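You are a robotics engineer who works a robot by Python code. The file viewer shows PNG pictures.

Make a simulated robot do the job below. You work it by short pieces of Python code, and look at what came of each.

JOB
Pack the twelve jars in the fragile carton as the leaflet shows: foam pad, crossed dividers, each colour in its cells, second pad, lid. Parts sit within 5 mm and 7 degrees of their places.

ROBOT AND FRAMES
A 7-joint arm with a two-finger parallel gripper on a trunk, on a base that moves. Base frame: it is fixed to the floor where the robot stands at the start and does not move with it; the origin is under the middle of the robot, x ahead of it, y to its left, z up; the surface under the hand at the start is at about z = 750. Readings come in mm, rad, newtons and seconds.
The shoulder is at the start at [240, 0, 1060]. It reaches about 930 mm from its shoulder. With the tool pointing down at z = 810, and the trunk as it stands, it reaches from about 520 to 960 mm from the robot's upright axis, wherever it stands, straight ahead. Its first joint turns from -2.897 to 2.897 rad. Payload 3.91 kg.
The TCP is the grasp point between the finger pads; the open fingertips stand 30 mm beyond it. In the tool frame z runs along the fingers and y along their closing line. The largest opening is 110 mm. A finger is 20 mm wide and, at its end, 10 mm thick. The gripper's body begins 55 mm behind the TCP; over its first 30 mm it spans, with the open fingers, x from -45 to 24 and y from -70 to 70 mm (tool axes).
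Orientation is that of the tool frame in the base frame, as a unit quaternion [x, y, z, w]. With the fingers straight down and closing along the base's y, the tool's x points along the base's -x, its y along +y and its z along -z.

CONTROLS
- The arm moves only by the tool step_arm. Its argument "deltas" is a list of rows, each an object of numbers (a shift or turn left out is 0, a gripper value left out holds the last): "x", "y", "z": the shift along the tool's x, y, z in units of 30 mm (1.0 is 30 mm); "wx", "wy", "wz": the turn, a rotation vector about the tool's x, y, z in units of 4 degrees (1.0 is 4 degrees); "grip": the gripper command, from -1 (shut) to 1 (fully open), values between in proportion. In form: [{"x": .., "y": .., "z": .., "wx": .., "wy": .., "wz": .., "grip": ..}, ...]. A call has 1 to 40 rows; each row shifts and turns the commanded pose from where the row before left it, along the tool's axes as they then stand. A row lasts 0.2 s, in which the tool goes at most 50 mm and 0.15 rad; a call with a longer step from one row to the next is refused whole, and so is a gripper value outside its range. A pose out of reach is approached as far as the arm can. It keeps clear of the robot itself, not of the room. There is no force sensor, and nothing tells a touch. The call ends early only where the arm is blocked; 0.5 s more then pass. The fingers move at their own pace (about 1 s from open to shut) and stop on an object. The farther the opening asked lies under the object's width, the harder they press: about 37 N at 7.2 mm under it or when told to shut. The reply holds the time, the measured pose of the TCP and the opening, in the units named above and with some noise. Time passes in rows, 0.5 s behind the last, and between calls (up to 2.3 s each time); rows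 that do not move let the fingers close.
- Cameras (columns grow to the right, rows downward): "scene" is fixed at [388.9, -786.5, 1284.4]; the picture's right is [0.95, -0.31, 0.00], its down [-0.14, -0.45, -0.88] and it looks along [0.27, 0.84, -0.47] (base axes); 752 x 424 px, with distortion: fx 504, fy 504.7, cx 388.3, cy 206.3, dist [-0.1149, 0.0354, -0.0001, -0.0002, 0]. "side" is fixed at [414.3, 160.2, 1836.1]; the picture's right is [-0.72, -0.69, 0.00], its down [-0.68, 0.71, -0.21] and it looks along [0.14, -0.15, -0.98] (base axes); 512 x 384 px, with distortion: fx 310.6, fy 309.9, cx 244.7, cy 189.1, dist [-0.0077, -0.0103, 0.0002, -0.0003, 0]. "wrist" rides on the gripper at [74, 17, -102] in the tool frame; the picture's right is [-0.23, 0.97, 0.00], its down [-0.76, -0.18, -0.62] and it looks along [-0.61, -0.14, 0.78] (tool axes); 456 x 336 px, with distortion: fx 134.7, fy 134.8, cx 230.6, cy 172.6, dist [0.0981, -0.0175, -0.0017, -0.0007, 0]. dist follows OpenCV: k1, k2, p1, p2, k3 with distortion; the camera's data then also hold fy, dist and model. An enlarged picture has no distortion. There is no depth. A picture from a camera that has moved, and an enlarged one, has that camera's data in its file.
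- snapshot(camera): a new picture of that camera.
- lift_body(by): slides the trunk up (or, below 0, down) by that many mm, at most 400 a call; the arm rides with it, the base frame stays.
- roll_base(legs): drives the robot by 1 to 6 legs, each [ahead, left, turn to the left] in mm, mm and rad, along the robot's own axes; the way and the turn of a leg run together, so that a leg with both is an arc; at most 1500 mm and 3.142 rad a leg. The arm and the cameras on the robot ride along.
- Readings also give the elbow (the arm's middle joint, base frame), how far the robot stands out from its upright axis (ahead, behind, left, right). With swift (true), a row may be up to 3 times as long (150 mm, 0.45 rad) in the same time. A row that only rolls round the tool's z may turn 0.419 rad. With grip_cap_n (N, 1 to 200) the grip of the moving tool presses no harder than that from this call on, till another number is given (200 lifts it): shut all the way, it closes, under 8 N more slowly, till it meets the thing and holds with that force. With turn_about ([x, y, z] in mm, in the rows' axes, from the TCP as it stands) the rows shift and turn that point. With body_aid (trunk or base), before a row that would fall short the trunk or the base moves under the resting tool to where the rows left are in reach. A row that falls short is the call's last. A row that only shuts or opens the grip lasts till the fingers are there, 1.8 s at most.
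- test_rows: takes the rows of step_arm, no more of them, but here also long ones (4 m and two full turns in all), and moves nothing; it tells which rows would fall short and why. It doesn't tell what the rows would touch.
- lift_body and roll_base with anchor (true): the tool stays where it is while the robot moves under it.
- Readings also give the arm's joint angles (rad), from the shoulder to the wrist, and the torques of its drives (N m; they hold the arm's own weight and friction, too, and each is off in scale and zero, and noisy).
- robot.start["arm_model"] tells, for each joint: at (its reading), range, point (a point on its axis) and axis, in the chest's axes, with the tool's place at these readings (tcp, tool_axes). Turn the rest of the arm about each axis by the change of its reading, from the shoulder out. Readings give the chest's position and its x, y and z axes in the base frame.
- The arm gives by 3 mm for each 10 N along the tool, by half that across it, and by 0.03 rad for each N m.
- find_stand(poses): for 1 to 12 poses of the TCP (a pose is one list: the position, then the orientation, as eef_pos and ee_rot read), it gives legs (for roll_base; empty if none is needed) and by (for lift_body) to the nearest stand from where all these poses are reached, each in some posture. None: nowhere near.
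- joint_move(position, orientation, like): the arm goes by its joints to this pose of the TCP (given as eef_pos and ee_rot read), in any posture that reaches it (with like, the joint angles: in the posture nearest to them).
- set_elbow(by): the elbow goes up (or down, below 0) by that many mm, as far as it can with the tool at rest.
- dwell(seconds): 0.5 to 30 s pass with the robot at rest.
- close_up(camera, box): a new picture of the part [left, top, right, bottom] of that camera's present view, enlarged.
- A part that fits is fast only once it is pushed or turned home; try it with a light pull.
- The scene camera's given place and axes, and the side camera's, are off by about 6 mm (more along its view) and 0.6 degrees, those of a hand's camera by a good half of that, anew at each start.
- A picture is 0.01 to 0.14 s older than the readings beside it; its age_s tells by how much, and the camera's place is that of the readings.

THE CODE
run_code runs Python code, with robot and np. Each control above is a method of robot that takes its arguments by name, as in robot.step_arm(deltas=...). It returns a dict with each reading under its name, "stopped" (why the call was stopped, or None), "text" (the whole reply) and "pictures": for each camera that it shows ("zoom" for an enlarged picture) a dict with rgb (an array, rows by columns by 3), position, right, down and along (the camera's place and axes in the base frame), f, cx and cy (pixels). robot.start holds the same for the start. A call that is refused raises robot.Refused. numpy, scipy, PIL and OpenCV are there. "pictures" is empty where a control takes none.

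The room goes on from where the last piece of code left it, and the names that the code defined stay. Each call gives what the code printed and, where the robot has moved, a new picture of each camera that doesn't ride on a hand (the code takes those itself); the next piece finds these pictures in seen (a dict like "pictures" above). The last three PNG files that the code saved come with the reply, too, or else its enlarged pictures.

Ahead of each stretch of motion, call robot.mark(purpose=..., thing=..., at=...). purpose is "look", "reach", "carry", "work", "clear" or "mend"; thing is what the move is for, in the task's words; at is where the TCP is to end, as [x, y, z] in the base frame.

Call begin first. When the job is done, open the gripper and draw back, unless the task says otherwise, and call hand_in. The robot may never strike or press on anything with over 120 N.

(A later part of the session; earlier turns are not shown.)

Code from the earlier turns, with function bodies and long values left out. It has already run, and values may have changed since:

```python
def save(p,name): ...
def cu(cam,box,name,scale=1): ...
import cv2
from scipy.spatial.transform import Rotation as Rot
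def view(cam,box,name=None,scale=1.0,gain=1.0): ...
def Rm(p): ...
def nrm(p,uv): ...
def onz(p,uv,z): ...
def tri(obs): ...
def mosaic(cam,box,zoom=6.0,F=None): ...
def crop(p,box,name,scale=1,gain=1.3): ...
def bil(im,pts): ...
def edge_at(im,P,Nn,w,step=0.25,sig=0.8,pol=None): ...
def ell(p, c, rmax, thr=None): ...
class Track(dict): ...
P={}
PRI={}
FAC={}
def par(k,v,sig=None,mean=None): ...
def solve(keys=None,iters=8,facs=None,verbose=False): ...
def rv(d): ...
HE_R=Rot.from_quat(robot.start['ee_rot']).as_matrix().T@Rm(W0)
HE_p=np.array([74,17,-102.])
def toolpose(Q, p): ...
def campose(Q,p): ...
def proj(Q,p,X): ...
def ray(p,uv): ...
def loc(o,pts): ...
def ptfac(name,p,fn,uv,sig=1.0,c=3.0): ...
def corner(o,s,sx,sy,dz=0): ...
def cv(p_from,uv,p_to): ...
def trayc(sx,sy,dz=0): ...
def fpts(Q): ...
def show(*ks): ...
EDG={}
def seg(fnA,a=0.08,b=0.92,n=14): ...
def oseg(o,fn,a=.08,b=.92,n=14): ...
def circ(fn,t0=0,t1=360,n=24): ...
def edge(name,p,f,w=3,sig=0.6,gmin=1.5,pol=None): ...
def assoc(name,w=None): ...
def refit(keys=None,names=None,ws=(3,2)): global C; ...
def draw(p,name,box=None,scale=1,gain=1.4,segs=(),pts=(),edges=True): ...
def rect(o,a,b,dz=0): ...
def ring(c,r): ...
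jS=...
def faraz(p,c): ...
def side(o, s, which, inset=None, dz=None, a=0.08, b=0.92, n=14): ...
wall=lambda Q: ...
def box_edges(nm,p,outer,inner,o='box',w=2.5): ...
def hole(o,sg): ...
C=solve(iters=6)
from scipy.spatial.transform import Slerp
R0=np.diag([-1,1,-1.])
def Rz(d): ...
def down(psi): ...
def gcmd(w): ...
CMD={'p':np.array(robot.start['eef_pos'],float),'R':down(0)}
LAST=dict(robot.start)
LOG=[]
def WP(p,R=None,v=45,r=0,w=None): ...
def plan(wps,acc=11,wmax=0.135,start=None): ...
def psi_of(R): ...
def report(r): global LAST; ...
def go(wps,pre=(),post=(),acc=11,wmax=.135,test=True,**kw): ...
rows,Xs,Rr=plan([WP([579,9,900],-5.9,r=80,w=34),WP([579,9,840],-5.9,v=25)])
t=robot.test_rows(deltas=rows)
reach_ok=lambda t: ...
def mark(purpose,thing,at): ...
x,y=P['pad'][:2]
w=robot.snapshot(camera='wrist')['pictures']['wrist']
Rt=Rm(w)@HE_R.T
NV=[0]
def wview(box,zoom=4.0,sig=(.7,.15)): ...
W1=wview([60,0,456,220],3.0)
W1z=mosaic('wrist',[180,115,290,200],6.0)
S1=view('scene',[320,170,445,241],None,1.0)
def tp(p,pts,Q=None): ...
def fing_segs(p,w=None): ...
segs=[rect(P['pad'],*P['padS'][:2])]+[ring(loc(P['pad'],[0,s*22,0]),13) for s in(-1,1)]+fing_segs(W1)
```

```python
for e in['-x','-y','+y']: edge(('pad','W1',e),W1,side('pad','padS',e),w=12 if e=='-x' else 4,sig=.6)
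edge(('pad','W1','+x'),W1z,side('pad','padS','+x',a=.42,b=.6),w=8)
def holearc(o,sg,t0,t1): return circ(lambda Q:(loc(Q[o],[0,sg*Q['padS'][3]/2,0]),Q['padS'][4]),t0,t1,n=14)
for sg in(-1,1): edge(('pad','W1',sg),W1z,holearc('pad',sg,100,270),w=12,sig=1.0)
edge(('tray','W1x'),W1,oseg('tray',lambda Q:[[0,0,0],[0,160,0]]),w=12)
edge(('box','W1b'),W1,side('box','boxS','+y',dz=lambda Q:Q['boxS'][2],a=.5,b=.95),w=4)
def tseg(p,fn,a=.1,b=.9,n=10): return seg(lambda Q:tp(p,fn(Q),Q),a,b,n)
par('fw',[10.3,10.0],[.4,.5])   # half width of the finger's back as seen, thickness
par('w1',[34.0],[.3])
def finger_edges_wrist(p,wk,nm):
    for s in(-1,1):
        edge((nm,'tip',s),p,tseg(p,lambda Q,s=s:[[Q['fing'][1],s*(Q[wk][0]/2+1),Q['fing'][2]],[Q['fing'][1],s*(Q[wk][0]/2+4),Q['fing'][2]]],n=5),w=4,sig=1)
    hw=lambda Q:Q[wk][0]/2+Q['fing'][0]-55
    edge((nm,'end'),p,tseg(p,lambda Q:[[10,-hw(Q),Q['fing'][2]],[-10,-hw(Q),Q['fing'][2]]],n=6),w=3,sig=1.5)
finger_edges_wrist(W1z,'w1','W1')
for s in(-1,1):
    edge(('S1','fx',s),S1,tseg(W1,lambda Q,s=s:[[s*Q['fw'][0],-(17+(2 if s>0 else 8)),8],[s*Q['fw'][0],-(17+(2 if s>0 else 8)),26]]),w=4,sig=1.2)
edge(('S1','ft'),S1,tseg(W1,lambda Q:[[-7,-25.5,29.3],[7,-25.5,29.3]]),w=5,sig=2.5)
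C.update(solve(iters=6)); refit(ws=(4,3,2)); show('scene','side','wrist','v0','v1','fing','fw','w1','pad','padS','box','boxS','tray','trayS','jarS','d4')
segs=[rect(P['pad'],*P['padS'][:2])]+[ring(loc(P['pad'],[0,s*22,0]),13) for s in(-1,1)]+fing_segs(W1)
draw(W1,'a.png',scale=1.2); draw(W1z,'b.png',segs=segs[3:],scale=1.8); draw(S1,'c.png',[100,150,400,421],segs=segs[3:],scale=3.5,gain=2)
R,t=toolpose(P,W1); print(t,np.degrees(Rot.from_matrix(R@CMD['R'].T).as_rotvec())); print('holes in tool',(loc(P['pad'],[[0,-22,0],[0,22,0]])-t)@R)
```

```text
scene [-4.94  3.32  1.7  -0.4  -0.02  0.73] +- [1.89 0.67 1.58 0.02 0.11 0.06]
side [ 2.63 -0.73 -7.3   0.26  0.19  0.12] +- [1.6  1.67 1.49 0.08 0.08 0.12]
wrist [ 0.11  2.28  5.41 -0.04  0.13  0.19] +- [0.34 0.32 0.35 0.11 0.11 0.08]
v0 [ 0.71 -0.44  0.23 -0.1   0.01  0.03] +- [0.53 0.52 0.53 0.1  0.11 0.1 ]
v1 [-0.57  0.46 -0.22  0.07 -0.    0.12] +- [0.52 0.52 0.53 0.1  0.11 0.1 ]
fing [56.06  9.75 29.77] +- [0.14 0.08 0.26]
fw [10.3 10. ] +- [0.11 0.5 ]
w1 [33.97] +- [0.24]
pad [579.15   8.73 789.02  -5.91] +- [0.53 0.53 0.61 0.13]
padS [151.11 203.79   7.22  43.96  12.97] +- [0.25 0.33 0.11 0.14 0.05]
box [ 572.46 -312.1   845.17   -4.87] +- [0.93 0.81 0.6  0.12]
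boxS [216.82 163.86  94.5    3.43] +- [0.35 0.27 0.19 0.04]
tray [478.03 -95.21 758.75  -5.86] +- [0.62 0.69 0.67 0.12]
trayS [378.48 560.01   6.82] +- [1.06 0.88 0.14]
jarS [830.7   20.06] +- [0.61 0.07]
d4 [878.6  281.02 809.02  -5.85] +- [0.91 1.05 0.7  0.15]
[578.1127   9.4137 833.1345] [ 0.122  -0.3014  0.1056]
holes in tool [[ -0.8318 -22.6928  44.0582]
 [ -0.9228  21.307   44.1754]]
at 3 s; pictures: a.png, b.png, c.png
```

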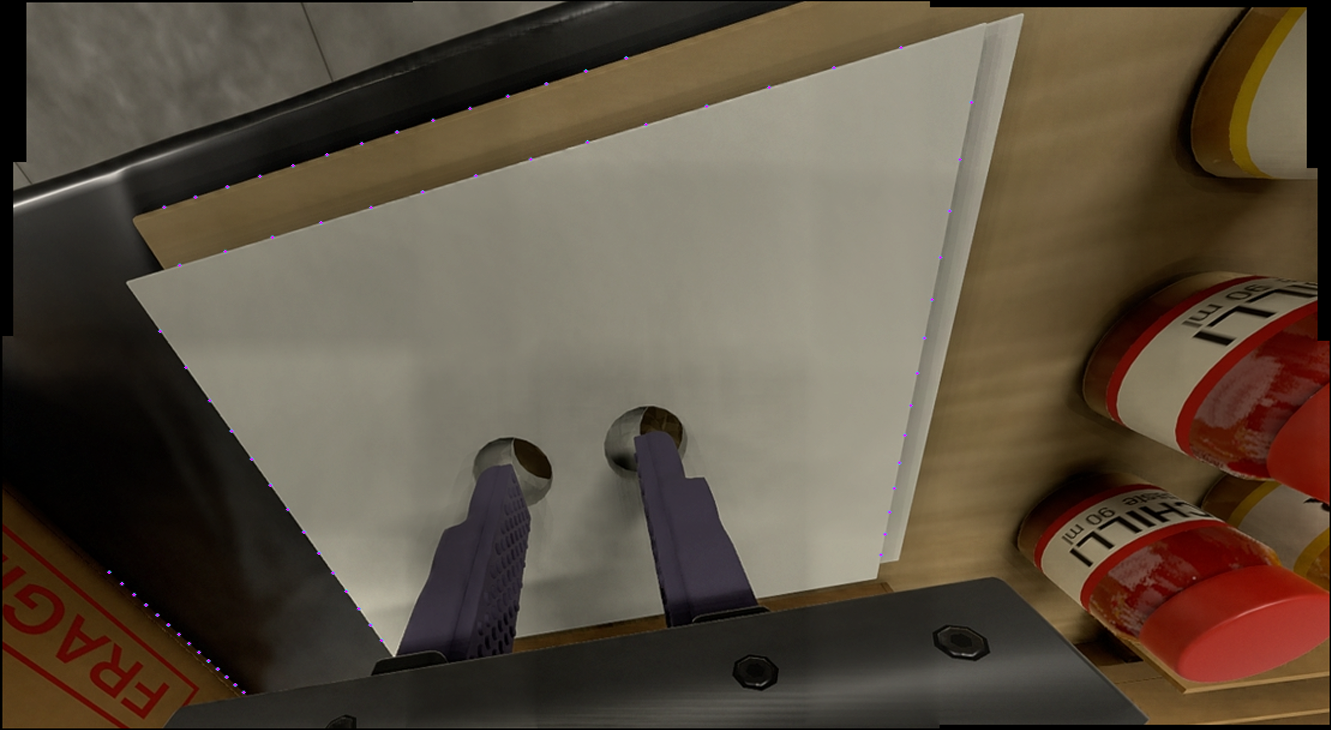

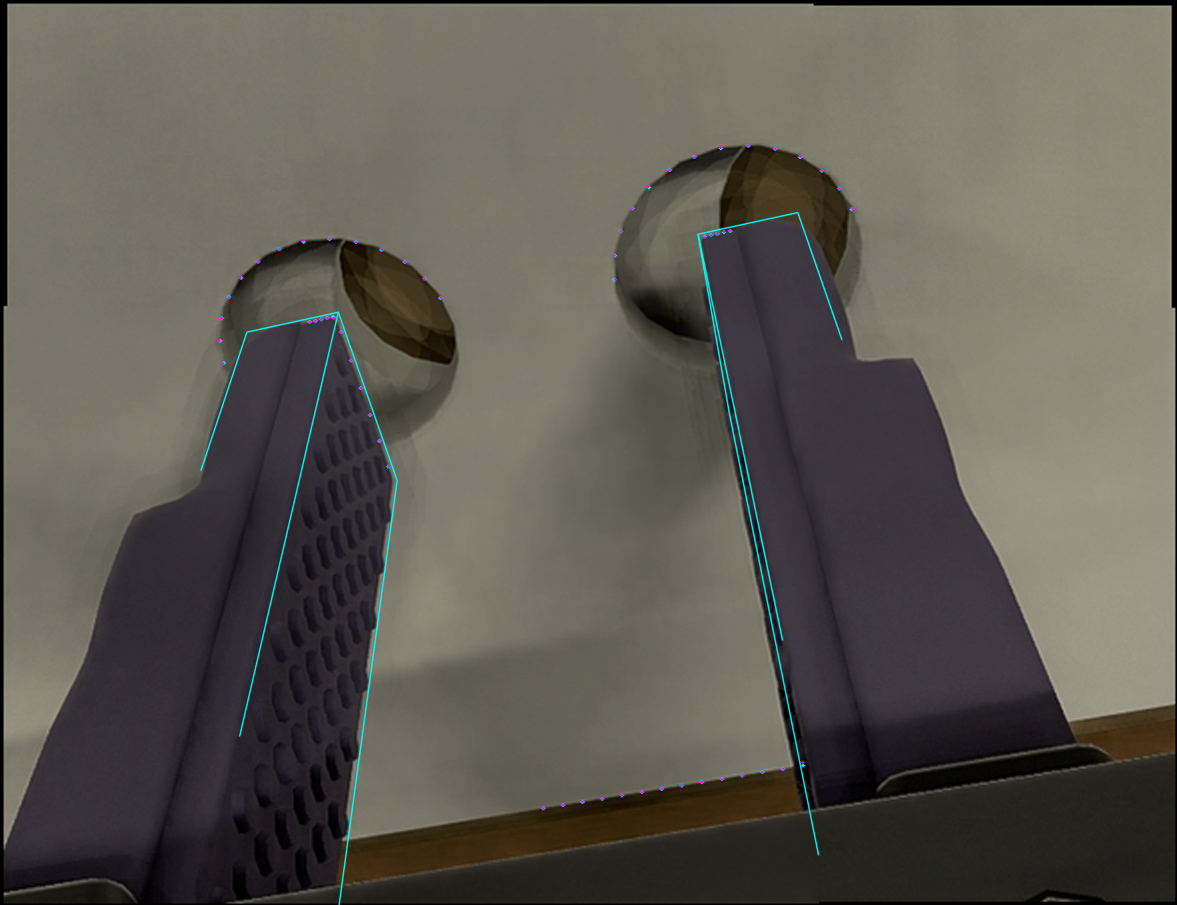

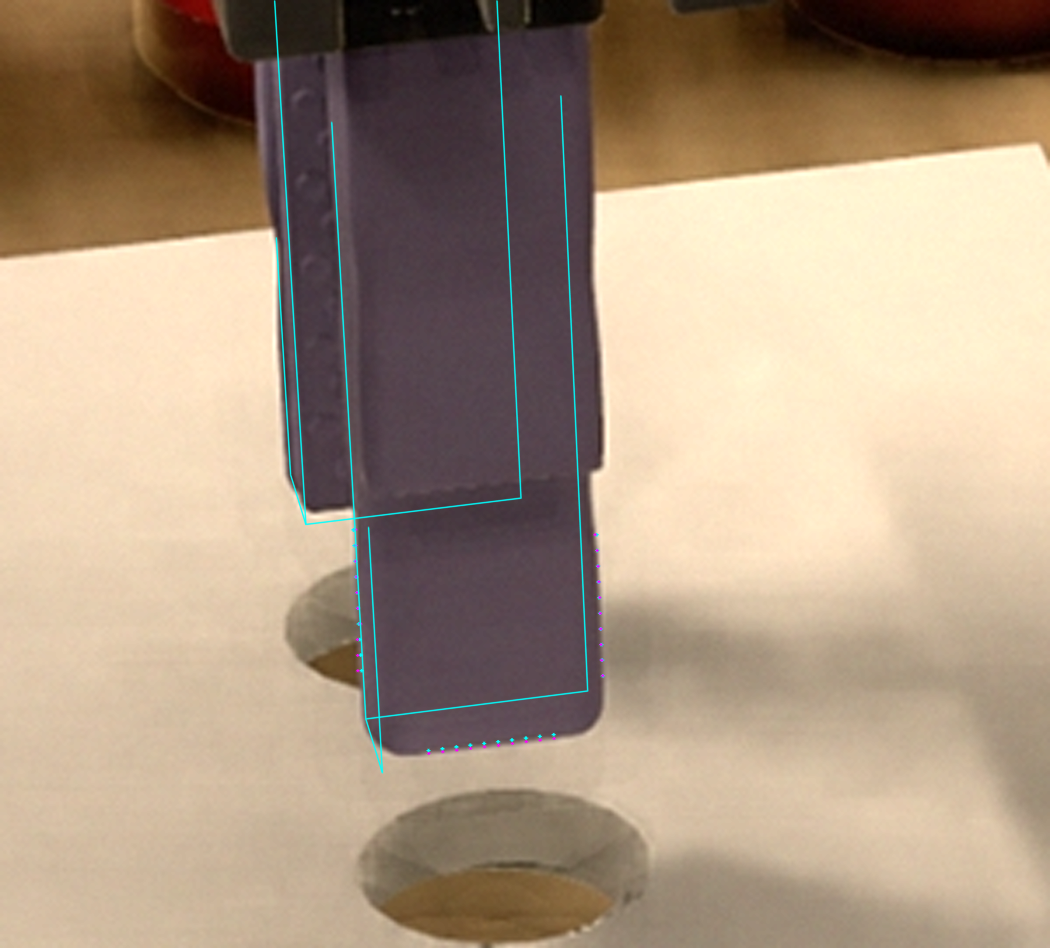

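```python
tgt=CMD['p']+R@np.array([-0.85,-0.7,0])+[0,0,-20.3]
mark('reach','foam pad',tgt)
r=go([WP(tgt+[0,0,10],v=12,r=5),WP(tgt,v=6)],post=[{},{'grip':-1}],grip_cap_n=20)
W2=wview([180,115,290,200],6.0); W2['w']=r['gripper_width']
R,t=toolpose(P,W2); print(t,np.degrees(Rot.from_matrix(R@CMD['R'].T).as_rotvec()))
S2=view('scene',[320,190,445,261],None,1.0)
segs=[rect(P['pad'],*P['padS'][:2])]+[ring(loc(P['pad'],[0,s*22,0]),13) for s in(-1,1)]
draw(W2,'a.png',segs=segs+fing_segs(W2),scale=1.6); draw(S2,'b.png',segs=segs,scale=1.7,gain=1.6)
```

```text
6 rows
t 5.1 pos [579.6, 8.3, 812.1] err [-0.1  0.1  0.4] rot err [ 0.22 -0.13  0.28] w 16.8 stopped None
  q [1.155, 1.545, -1.695, 2.354, -1.677, 1.499, -1.836] tau [-0.76, 12.49, 7.25, 0.5, -0.03, -0.03, 0.06] elbow [415.7, -312.1, 1044.9] chest [140.1, -0.6, 1059.0]
[579.3006   9.4594 812.8164] [ 0.1441 -0.3     0.0157]
at 5 s; pictures: scene, side, a.png, b.png
```

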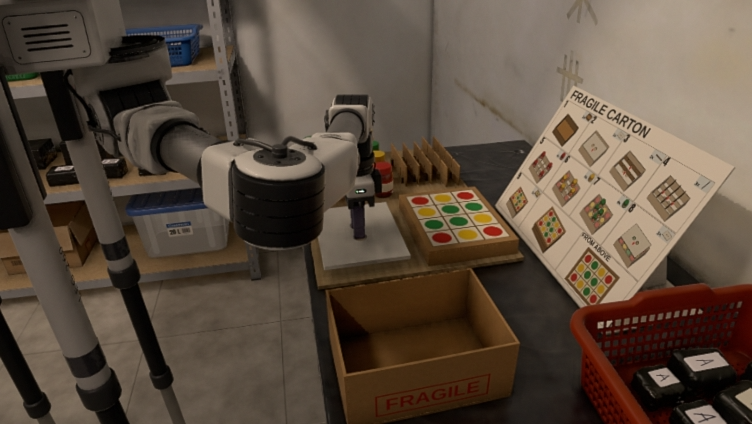

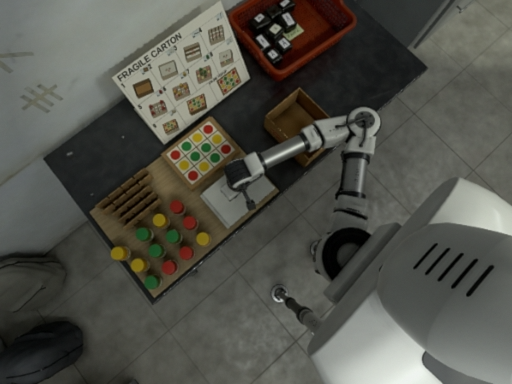

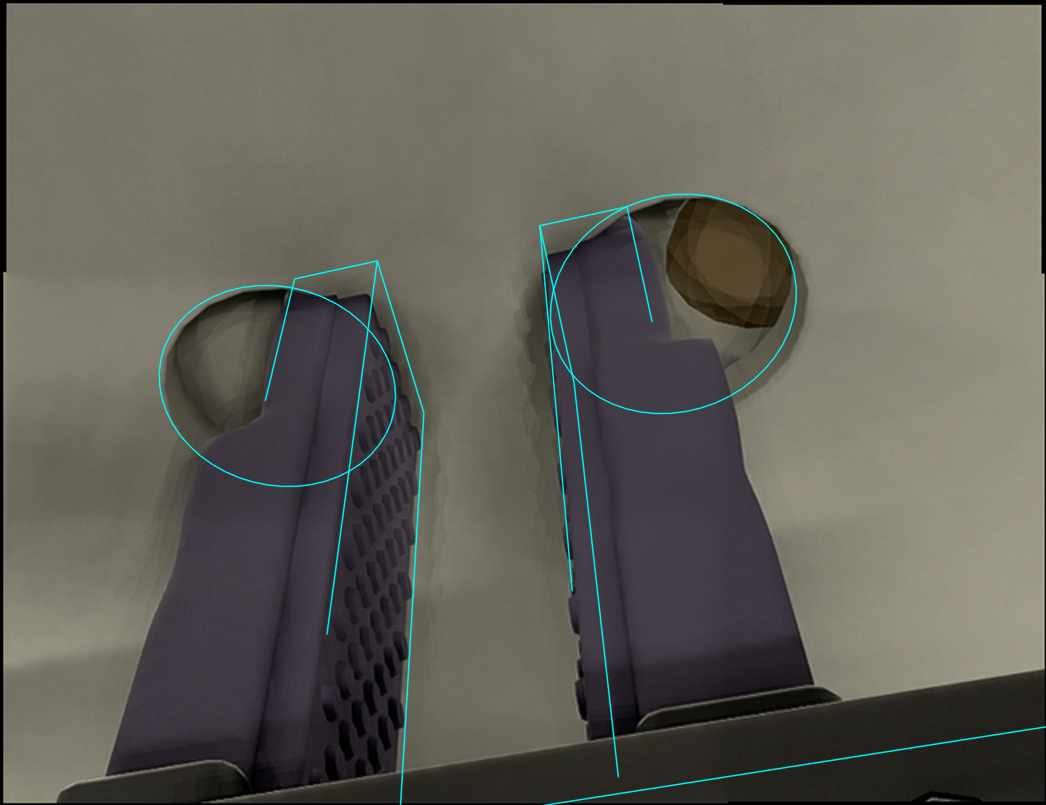

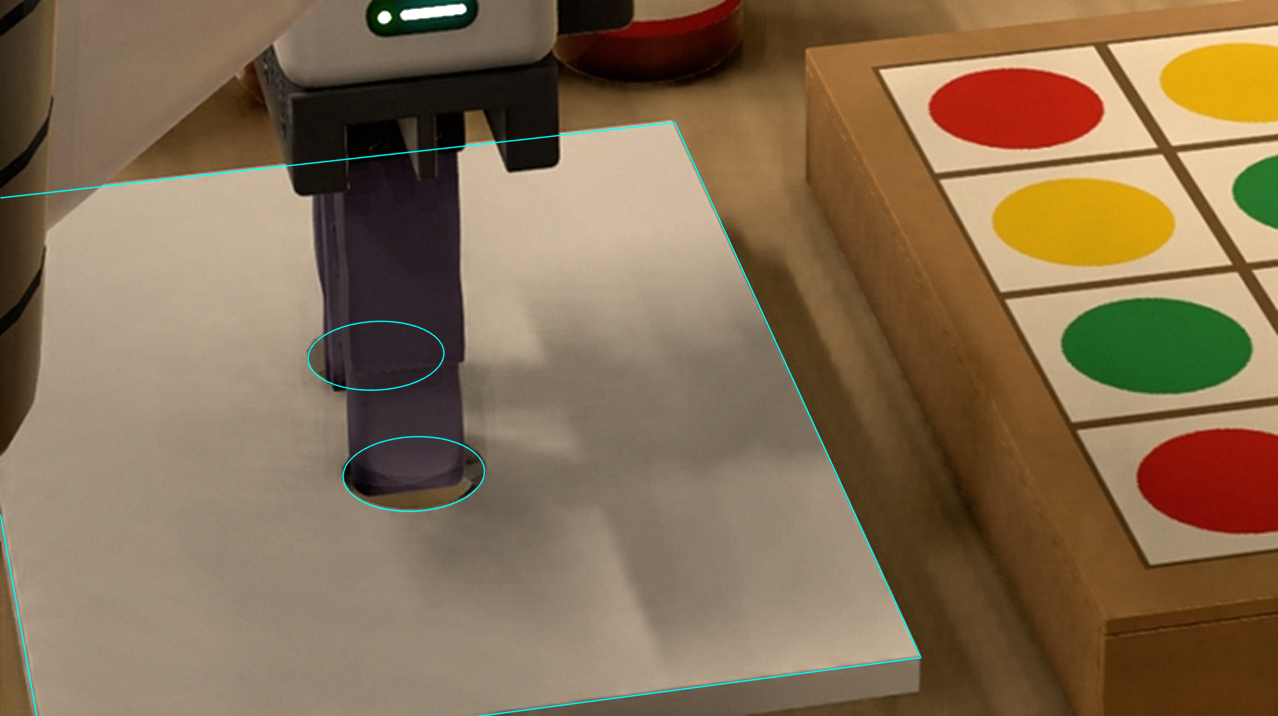

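```python
p0=CMD['p'].copy(); bx,by,bz,byaw=P['box']
mark('carry','foam pad',[bx,by,783.5])
r=go([WP(p0+[0,0,25],CMD['R'],v=20),WP([p0[0],p0[1]-15,915],r=60),WP([bx,by+10,915],r=30),WP([bx,by,886],byaw-90,v=20)])
W3=wview([0,0,456,225],3.0)
S3=mosaic('scene',[315,200,535,424],4.0)
R,t=toolpose(P,W3); print(t,np.degrees(Rot.from_matrix(R@CMD['R'].T).as_rotvec()))
padT=lambda p,dz=0:tp(p,rect([0,0,24+dz,0],151,204))
segs=[rect(P['box'],*P['boxS'][:2]),rect(P['box'],*(P['boxS'][:2]-6.8)),padT(W3)]
draw(W3,'a.png',segs=segs,scale=1.1); draw(S3,'b.png',segs=segs,scale=1.2,gain=1.6)
```

```text
17 rows
t 8.9 pos [573.1, -312.9, 885.7] err [ 0.6 -0.8 -0.3] rot err [0.01 0.16 0.09] w 16.7 stopped None
  q [1.738, 1.635, -1.527, 1.965, -1.492, 1.588, -1.258] tau [-0.47, 14.56, 8.79, -0.5, -0.12, -0.13, -0.03] elbow [214.4, -361.1, 1082.2] chest [139.8, 0.1, 1056.8]
[ 573.4118 -313.2649  884.7321] [-0.1269  0.1754 -0.1201]
at 9 s; pictures: scene, side, a.png, b.png
```

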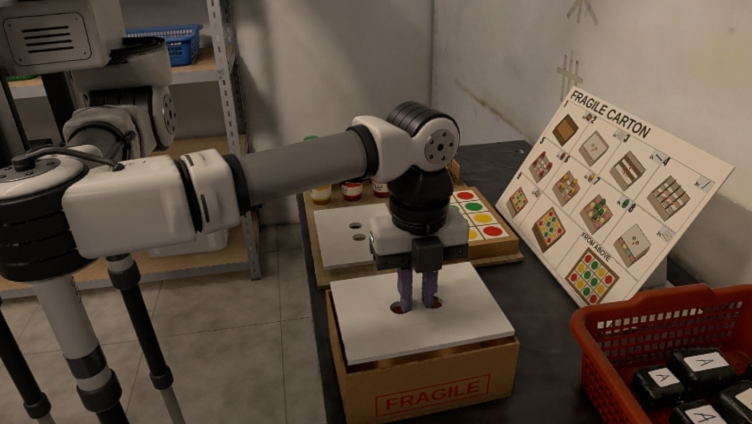

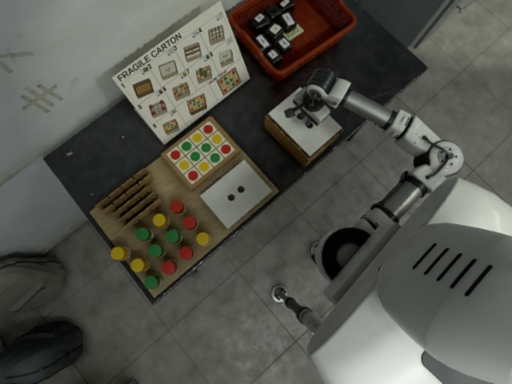

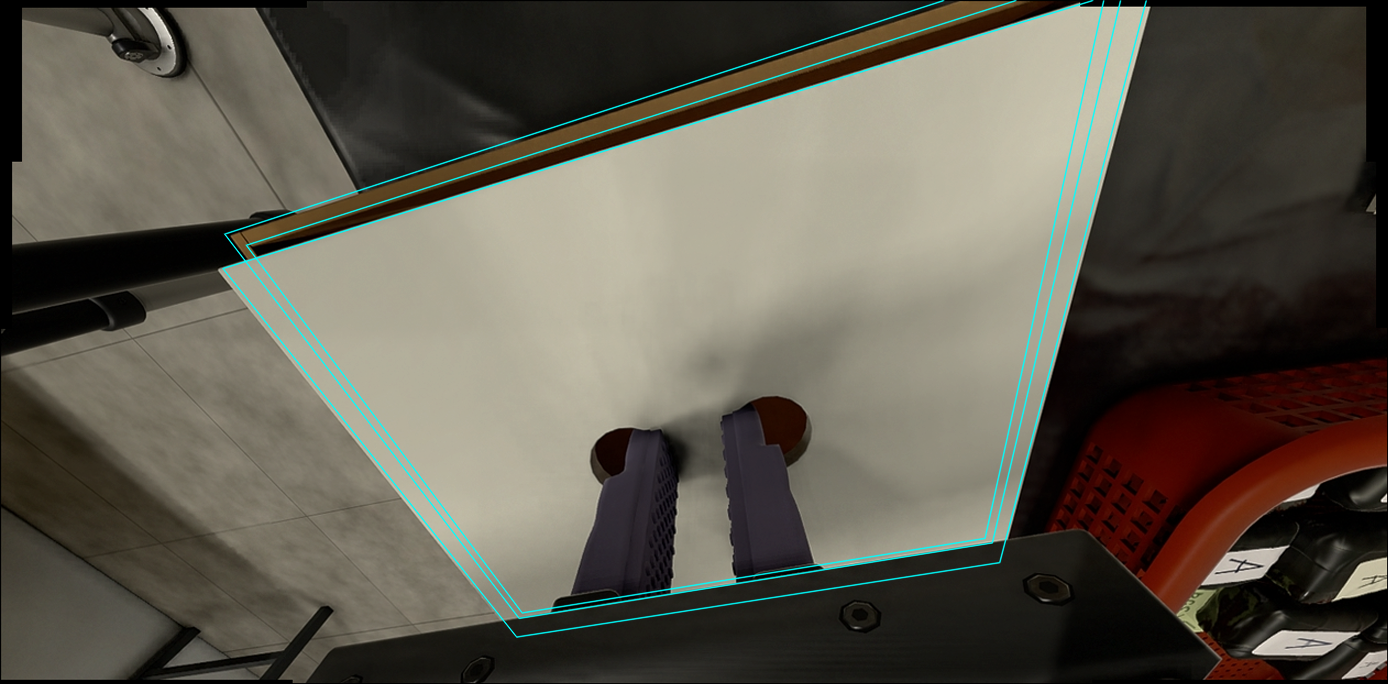

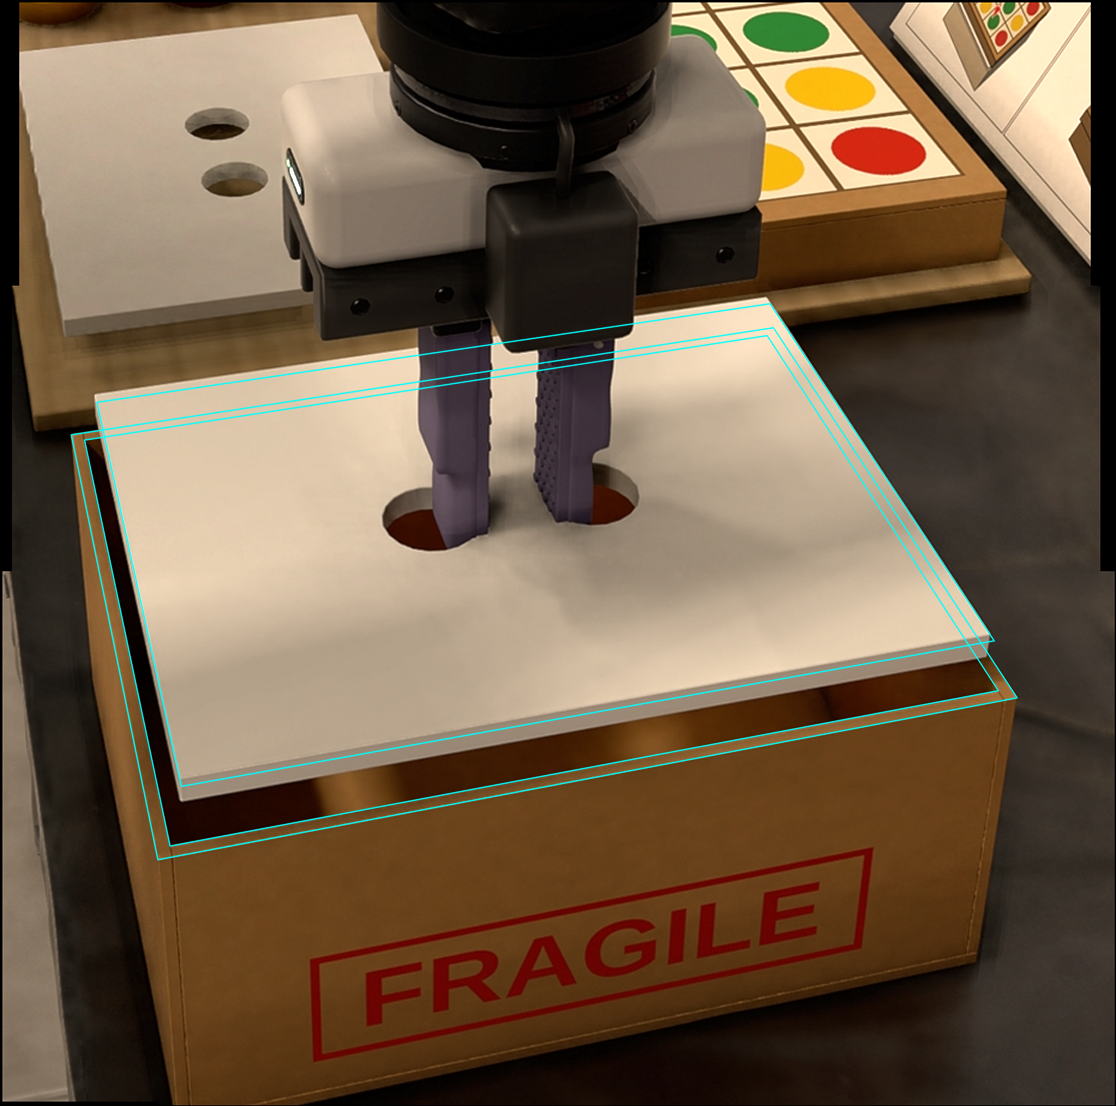

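```python
def held(p,k,pts,Q):
    e=Q[k]; return tp(p,np.asarray(pts,float).reshape(-1,3)@rv(e[3:]).T+e[:3],Q)
def hside(p,k,s,which,dz=0,a=.08,b=.92,n=14):
    sg=1 if which[0]=='+' else -1
    def fn(Q):
        A,B=Q[s][0]/2,Q[s][1]/2; z=dz*Q[s][2]
        return held(p,k,[[sg*A,-B,z],[sg*A,B,z]] if which[1]=='x' else [[-A,sg*B,z],[A,sg*B,z]],Q)
    return seg(fn,a,b,n)
par('hp1',[0,0,23.8,0,0,0],[1.5,1,1,1,1,1])
edge(('hp1','W','+x'),W3,hside(W3,'hp1','padS','+x',b=.85),w=4); edge(('hp1','W','+y'),W3,hside(W3,'hp1','padS','+y',a=.2),w=4); edge(('hp1','W','-y'),W3,hside(W3,'hp1','padS','-y',a=.2),w=4)
edge(('hp1','S','+x'),S3,hside(W3,'hp1','padS','+x',a=.03,b=.25,n=6),w=8); edge(('hp1','S','+x2'),S3,hside(W3,'hp1','padS','+x',a=.82,b=.97,n=6),w=8)
edge(('hp1','S','+y'),S3,hside(W3,'hp1','padS','+y'),w=5); edge(('hp1','S','-xb'),S3,hside(W3,'hp1','padS','-x',1),w=8); edge(('hp1','S','-yb'),S3,hside(W3,'hp1','padS','-y',1),w=5)
edge(('box','W3','o'),W3,side('box','boxS','+y',b=.8),w=4); edge(('box','W3','i'),W3,side('box','boxS','+y',wall,b=.8),w=4)
C.update(solve(iters=6)); refit(ws=(3,2)); show('scene','wrist','v0','v1',W3['id'],'hp1','box','boxS','padS')
Xc=held(W3,'hp1',[[0,0,0],[0,100,0],[75,0,0]],P); print(Xc[0],np.degrees(np.arctan2(*(Xc[1]-Xc[0])[[1,0]])),Xc[1:,2]-Xc[0,2])
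R,t=toolpose(P,W3); print(t-CMD['p'],np.degrees(Rot.from_matrix(R@CMD['R'].T).as_rotvec()))
draw(W3,'a.png',scale=1.1); draw(S3,'b.png',scale=1.2,gain=1.6)
```

```text
scene [-4.26  3.61  1.16 -0.4  -0.05  0.72] +- [1.28 0.55 1.17 0.02 0.08 0.05]
wrist [ 0.06  2.3   5.38 -0.02  0.14  0.17] +- [0.32 0.3  0.31 0.1  0.11 0.07]
v0 [ 0.79 -0.53  0.15 -0.11 -0.01  0.03] +- [0.51 0.49 0.46 0.1  0.1  0.08]
v1 [-0.36  0.3  -0.44  0.06 -0.01  0.13] +- [0.43 0.42 0.43 0.1  0.1  0.08]
v3 [-0.3   0.27  0.29  0.04  0.02  0.07] +- [0.56 0.53 0.43 0.11 0.14 0.08]
hp1 [ 0.1   0.05 22.62  0.09  0.2  -0.03] +- [0.13 0.26 0.3  0.15 0.12 0.1 ]
box [ 572.8  -312.49  844.9    -4.85] +- [0.59 0.54 0.51 0.09]
boxS [216.93 163.95  94.57   3.42] +- [0.29 0.23 0.16 0.04]
padS [151.2  203.93   7.23  43.99  12.98] +- [0.22 0.27 0.11 0.14 0.05]
[ 573.0899 -312.9341  862.4026] -4.900860624005401 [-0.4859  0.1234]
[ 0.6561 -0.8939 -0.9732] [-0.0887  0.194  -0.0546]
at 9 s; pictures: a.png, b.png
```

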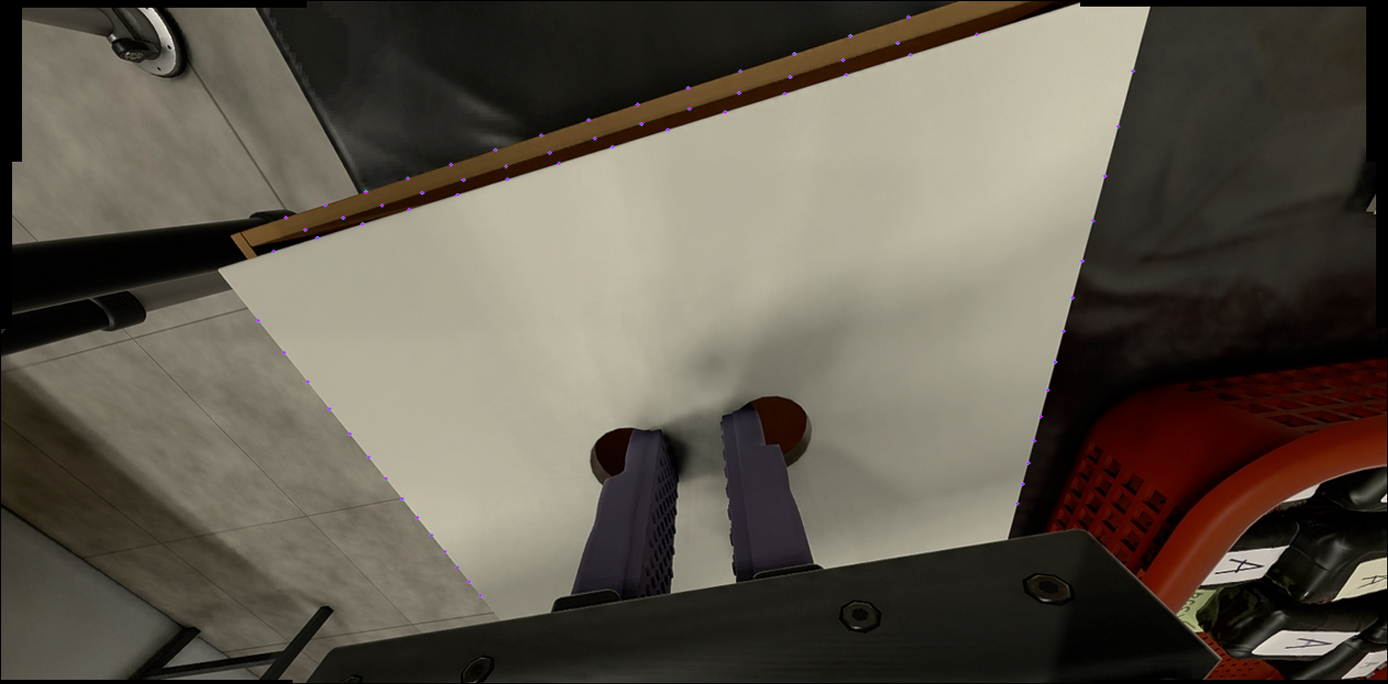

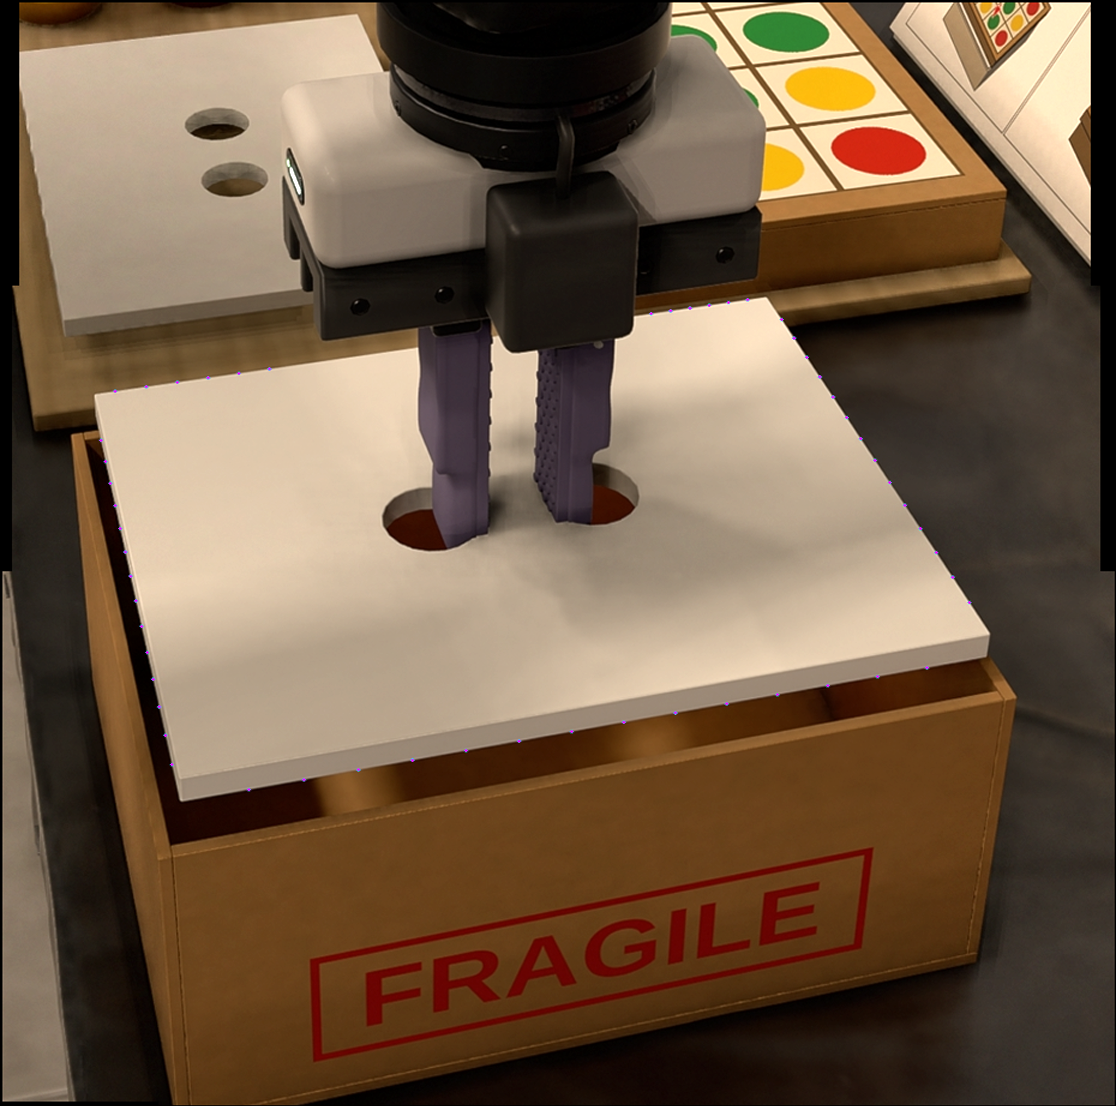

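```python
tgt=CMD['p']+[-0.3,0.4,-101.5]
mark('carry','foam pad',tgt)
r=go([WP(tgt+[0,0,12],v=22),WP(tgt,v=7)],post=[{},{'grip':gcmd(29)}])
W4=wview([0,0,456,225],3.0)
S4=mosaic('scene',[315,230,535,424],4.0)
R,t=toolpose(P,W4); print(t-CMD['p'],np.degrees(Rot.from_matrix(R@CMD['R'].T).as_rotvec()))
par('pad1',[P['box'][0],P['box'][1],761,P['box'][3]-90])
segs=[rect(P['box'],*(P['boxS'][:2]-6.8)),rect(P['pad1'],151.2,204)]+[ring(loc(P['pad1'],[0,s*22,0]),13) for s in(-1,1)]
draw(W4,'a.png',segs=segs,scale=1.1,gain=2); draw(S4,'b.png',segs=segs,scale=1.2,gain=1.8)
```

```text
10 rows
t 11.3 pos [572.9, -311.5, 784.7] err [0.7 0.2 0.2] rot err [0.08 0.08 0.09] w 29.1 stopped None
  q [1.733, 1.522, -1.714, 1.957, -1.67, 1.457, -1.253] tau [-0.39, 15.09, 8.51, 0.7, -0.01, -0.05, 0.02] elbow [217.4, -362.6, 1034.8] chest [139.7, 0.1, 1056.8]
[-0.5593  0.6621 -0.2846] [-0.1338  0.1137  0.0196]
at 11 s; pictures: scene, side, a.png, b.png
```

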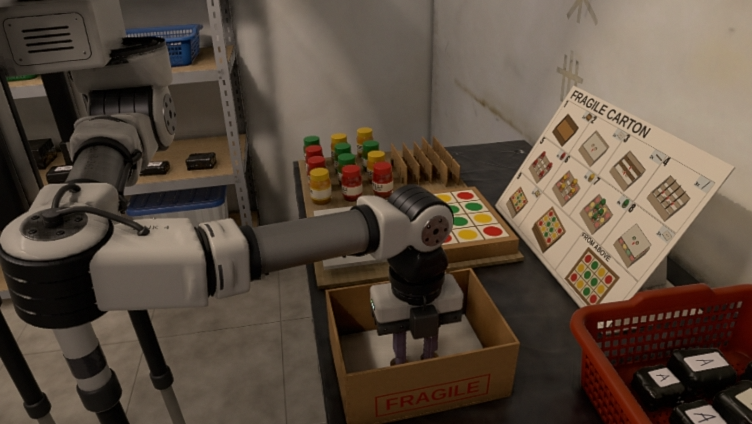

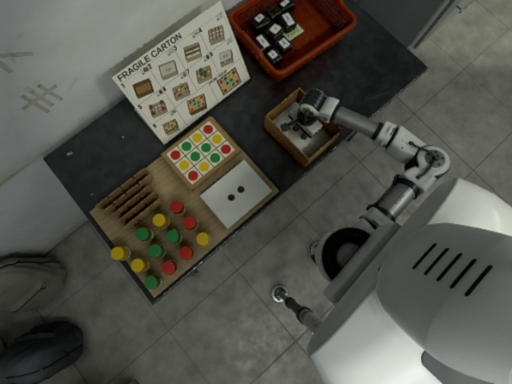

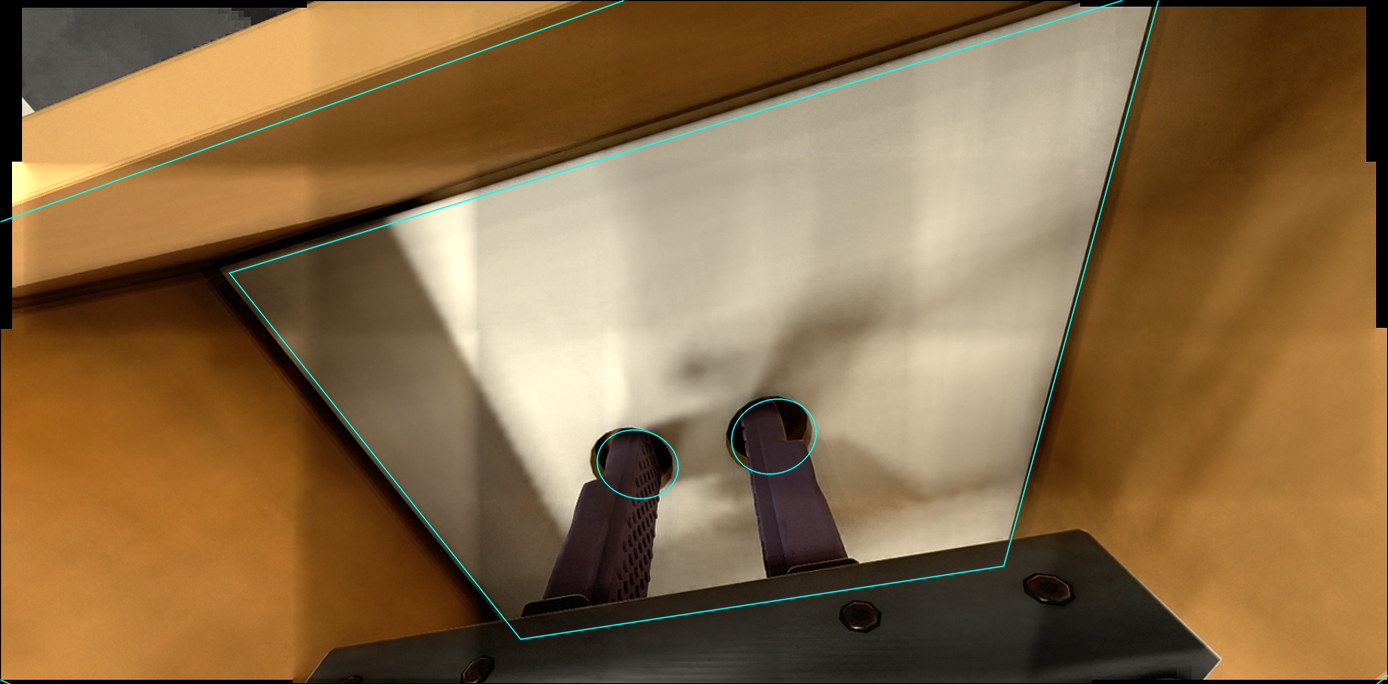

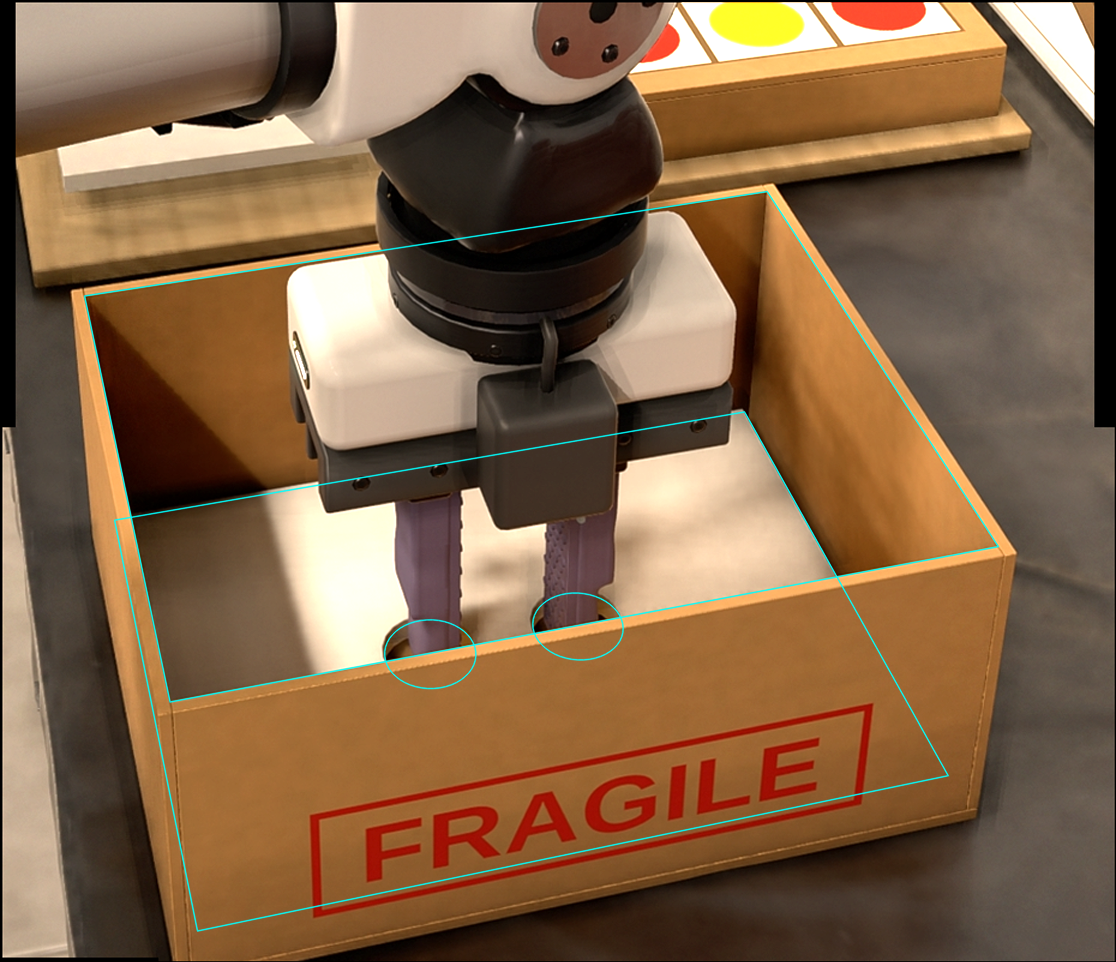

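```python
def cmdprior(p,sig=.9,sr=.2):
    c=p['cmd']; e=np.array(LAST['eef_pos']); p['eef']=e
    def fn(Q):
        R,t=toolpose(Q,p); return np.r_[(t-c['p'])/sig,(t-e)/.8,np.degrees(cv2.Rodrigues(R@c['R'].T)[0].ravel())/sr]
    FAC[('cmd',p['id'])]=dict(fn=fn,c=3)
cmdprior(W4)
for e,a,b in[('+x',.08,.85),('+y',.2,.92),('-y',.2,.92)]: edge(('pad1','W4',e),W4,side('pad1','padS',e,a=a,b=b),w=6)
for sg in(-1,1): edge(('pad1','W4',sg),W4,holearc('pad1',sg,20,160) ,w=5)
edge(('pad1','S4','+x'),S4,side('pad1','padS','+x',a=.1,b=.28,n=6),w=4); edge(('pad1','S4','+y'),S4,side('pad1','padS','+y',a=.6,b=.98,n=8),w=4)
edge(('box','W4','i'),W4,side('box','boxS','+y',wall,a=.3,b=.5),w=14,sig=1.5); edge(('box','W4','o'),W4,side('box','boxS','+y',a=.3,b=.43),w=14,sig=1.5)
C.update(solve(iters=6)); refit(ws=(3,2)); show('scene','wrist',W4['id'],'pad1','box','boxS','padS')
for p in(W1,W3,W4):
    R,t=toolpose(P,p); print(t-p['cmd']['p'],np.degrees(Rot.from_matrix(R@p['cmd']['R'].T).as_rotvec()))
draw(W4,'a.png',scale=1.1,gain=2)
```

```text
scene [-4.46  3.47  1.44 -0.4  -0.04  0.73] +- [1.25 0.51 0.94 0.02 0.08 0.04]
wrist [ 0.16  2.19  5.43 -0.06  0.11  0.16] +- [0.28 0.27 0.29 0.08 0.09 0.07]
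v4 [ 0.53 -0.4   0.07  0.01  0.03  0.  ] +- [0.46 0.36 0.39 0.1  0.09 0.1 ]
pad1 [ 572.05 -311.3   761.67  -94.84] +- [0.48 0.39 0.49 0.16]
box [ 572.74 -312.33  845.04   -4.86] +- [0.58 0.37 0.46 0.09]
boxS [216.87 163.9   94.53   3.42] +- [0.26 0.21 0.15 0.03]
padS [151.15 203.86   7.23  44.    12.98] +- [0.19 0.24 0.11 0.12 0.05]
[-0.6142  0.2605  1.0716] [ 0.1521 -0.2922  0.1089]
[ 0.641  -0.7364 -0.8314] [-0.073   0.1941 -0.0525]
[-0.0262  0.2586 -0.2182] [-0.1245  0.1395  0.0215]
at 11 s; pictures: a.png
```

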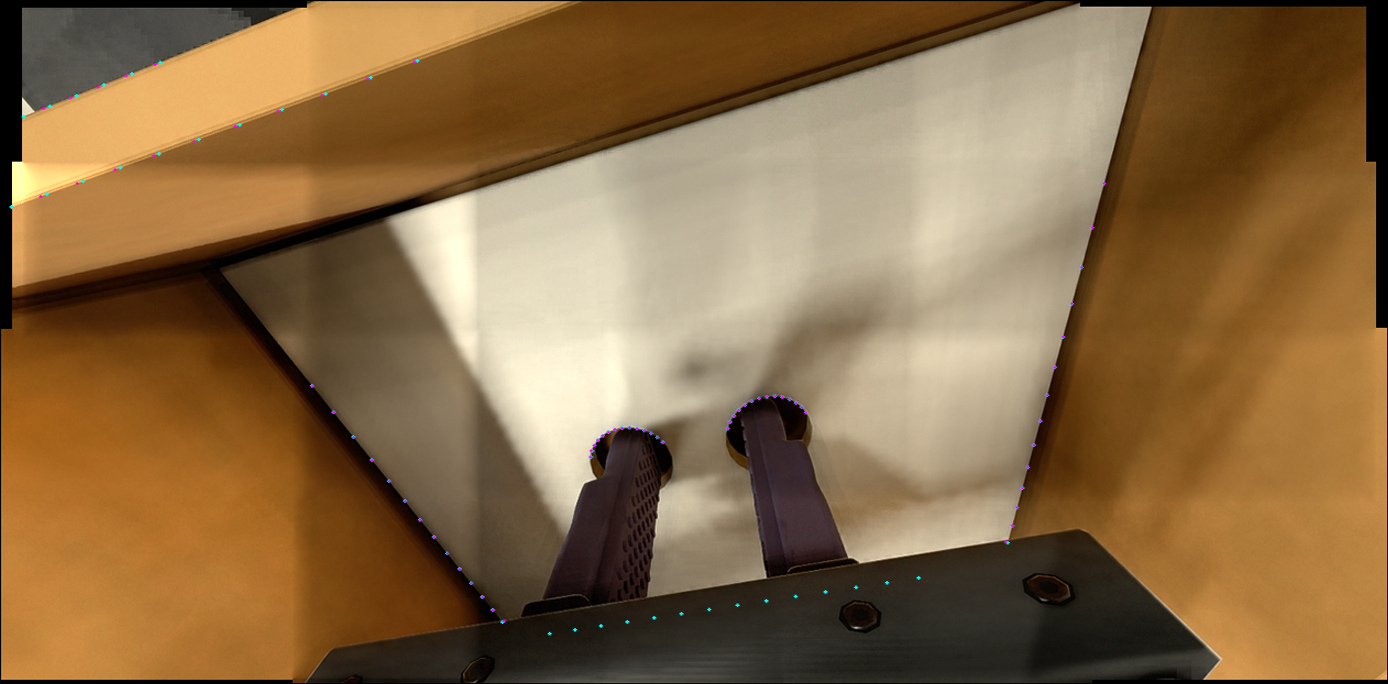

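```python
def drop(*names):
    for n in names: EDG.pop(n,None); FAC.pop(n,None)
drop(('pad1','W4','+x'),('pad1','S4','+x'))
edge(('pad1','W4','-x'),W4,side('pad1','padS','-x',a=.25,b=.85),w=5); edge(('pad1','S4','-x'),S4,side('pad1','padS','-x',a=.1,b=.28,n=6),w=4)
C.update(solve(iters=6)); refit(ws=(2,)); show('scene','wrist',W4['id'],'pad1','box','d3','d4')
p0=CMD['p'].copy(); x,y,z,yaw=P['d3']
mark('clear','foam pad',p0+[0,0,100])
mark('reach','long divider',[x,y,z+30-21])
r=go([WP(p0+[0,0,14],CMD['R'],v=14),WP(p0+[0,0,125],r=45),WP([x-8,y-25,895],r=60,w=20),WP([x,y,z+30+12],yaw-90,v=20)])
W5=wview([0,30,456,225],3.0); cmdprior(W5); W5z=mosaic('wrist',[150,90,320,200],6.0); W5z['id']=W5['id']
S5=view('scene',[375,110,500,181],None,1.0)
def dsegs(o,s):
    t,L,h=P[s]; return [rect(P[o],t,L),loc(P[o],[[-t/2,-L/2,0],[-t/2,-L/2,-h],[-t/2,L/2,-h],[-t/2,L/2,0]])]
segs=sum([dsegs('d%d'%i,'dsS' if i<3 else 'dlS') for i in range(5)],[])
draw(W5,'a.png',segs=segs,scale=1.1); draw(W5z,'b.png',segs=segs[::2],scale=1.3); draw(S5,'c.png',segs=fing_segs(W5),scale=1.7,gain=1.8)
```

```text
scene [-4.46  3.54  1.4  -0.4  -0.04  0.73] +- [1.24 0.5  0.94 0.02 0.08 0.04]
wrist [ 0.17  2.24  5.46 -0.04  0.11  0.15] +- [0.28 0.27 0.29 0.08 0.09 0.07]
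v4 [ 0.53 -0.41  0.14  0.02  0.02  0.01] +- [0.46 0.35 0.35 0.1  0.09 0.1 ]
pad1 [ 572.04 -311.44  761.68  -94.85] +- [0.48 0.38 0.44 0.13]
box [ 572.73 -312.36  844.97   -4.86] +- [0.58 0.37 0.43 0.09]
d3 [849.07 284.43 808.83  -5.82] +- [0.81 0.9  0.56 0.12]
d4 [878.83 281.08 808.8   -5.83] +- [0.83 0.91 0.56 0.13]
23 rows
t 16.2 pos [848.0, 285.9, 850.4] err [-1.1  1.5 -0.4] rot err [ 0.24 -0.09 -0.02] w 19.9 stopped None
  q [0.042, 1.606, -1.656, 0.96, -1.492, 1.518, -0.553] tau [0.48, 22.5, 7.04, -0.12, -0.11, -0.13, 0.06] elbow [600.7, 18.3, 1070.7] chest [140.2, 0.1, 1062.3]
at 16 s; pictures: scene, side, a.png, b.png, c.png
```

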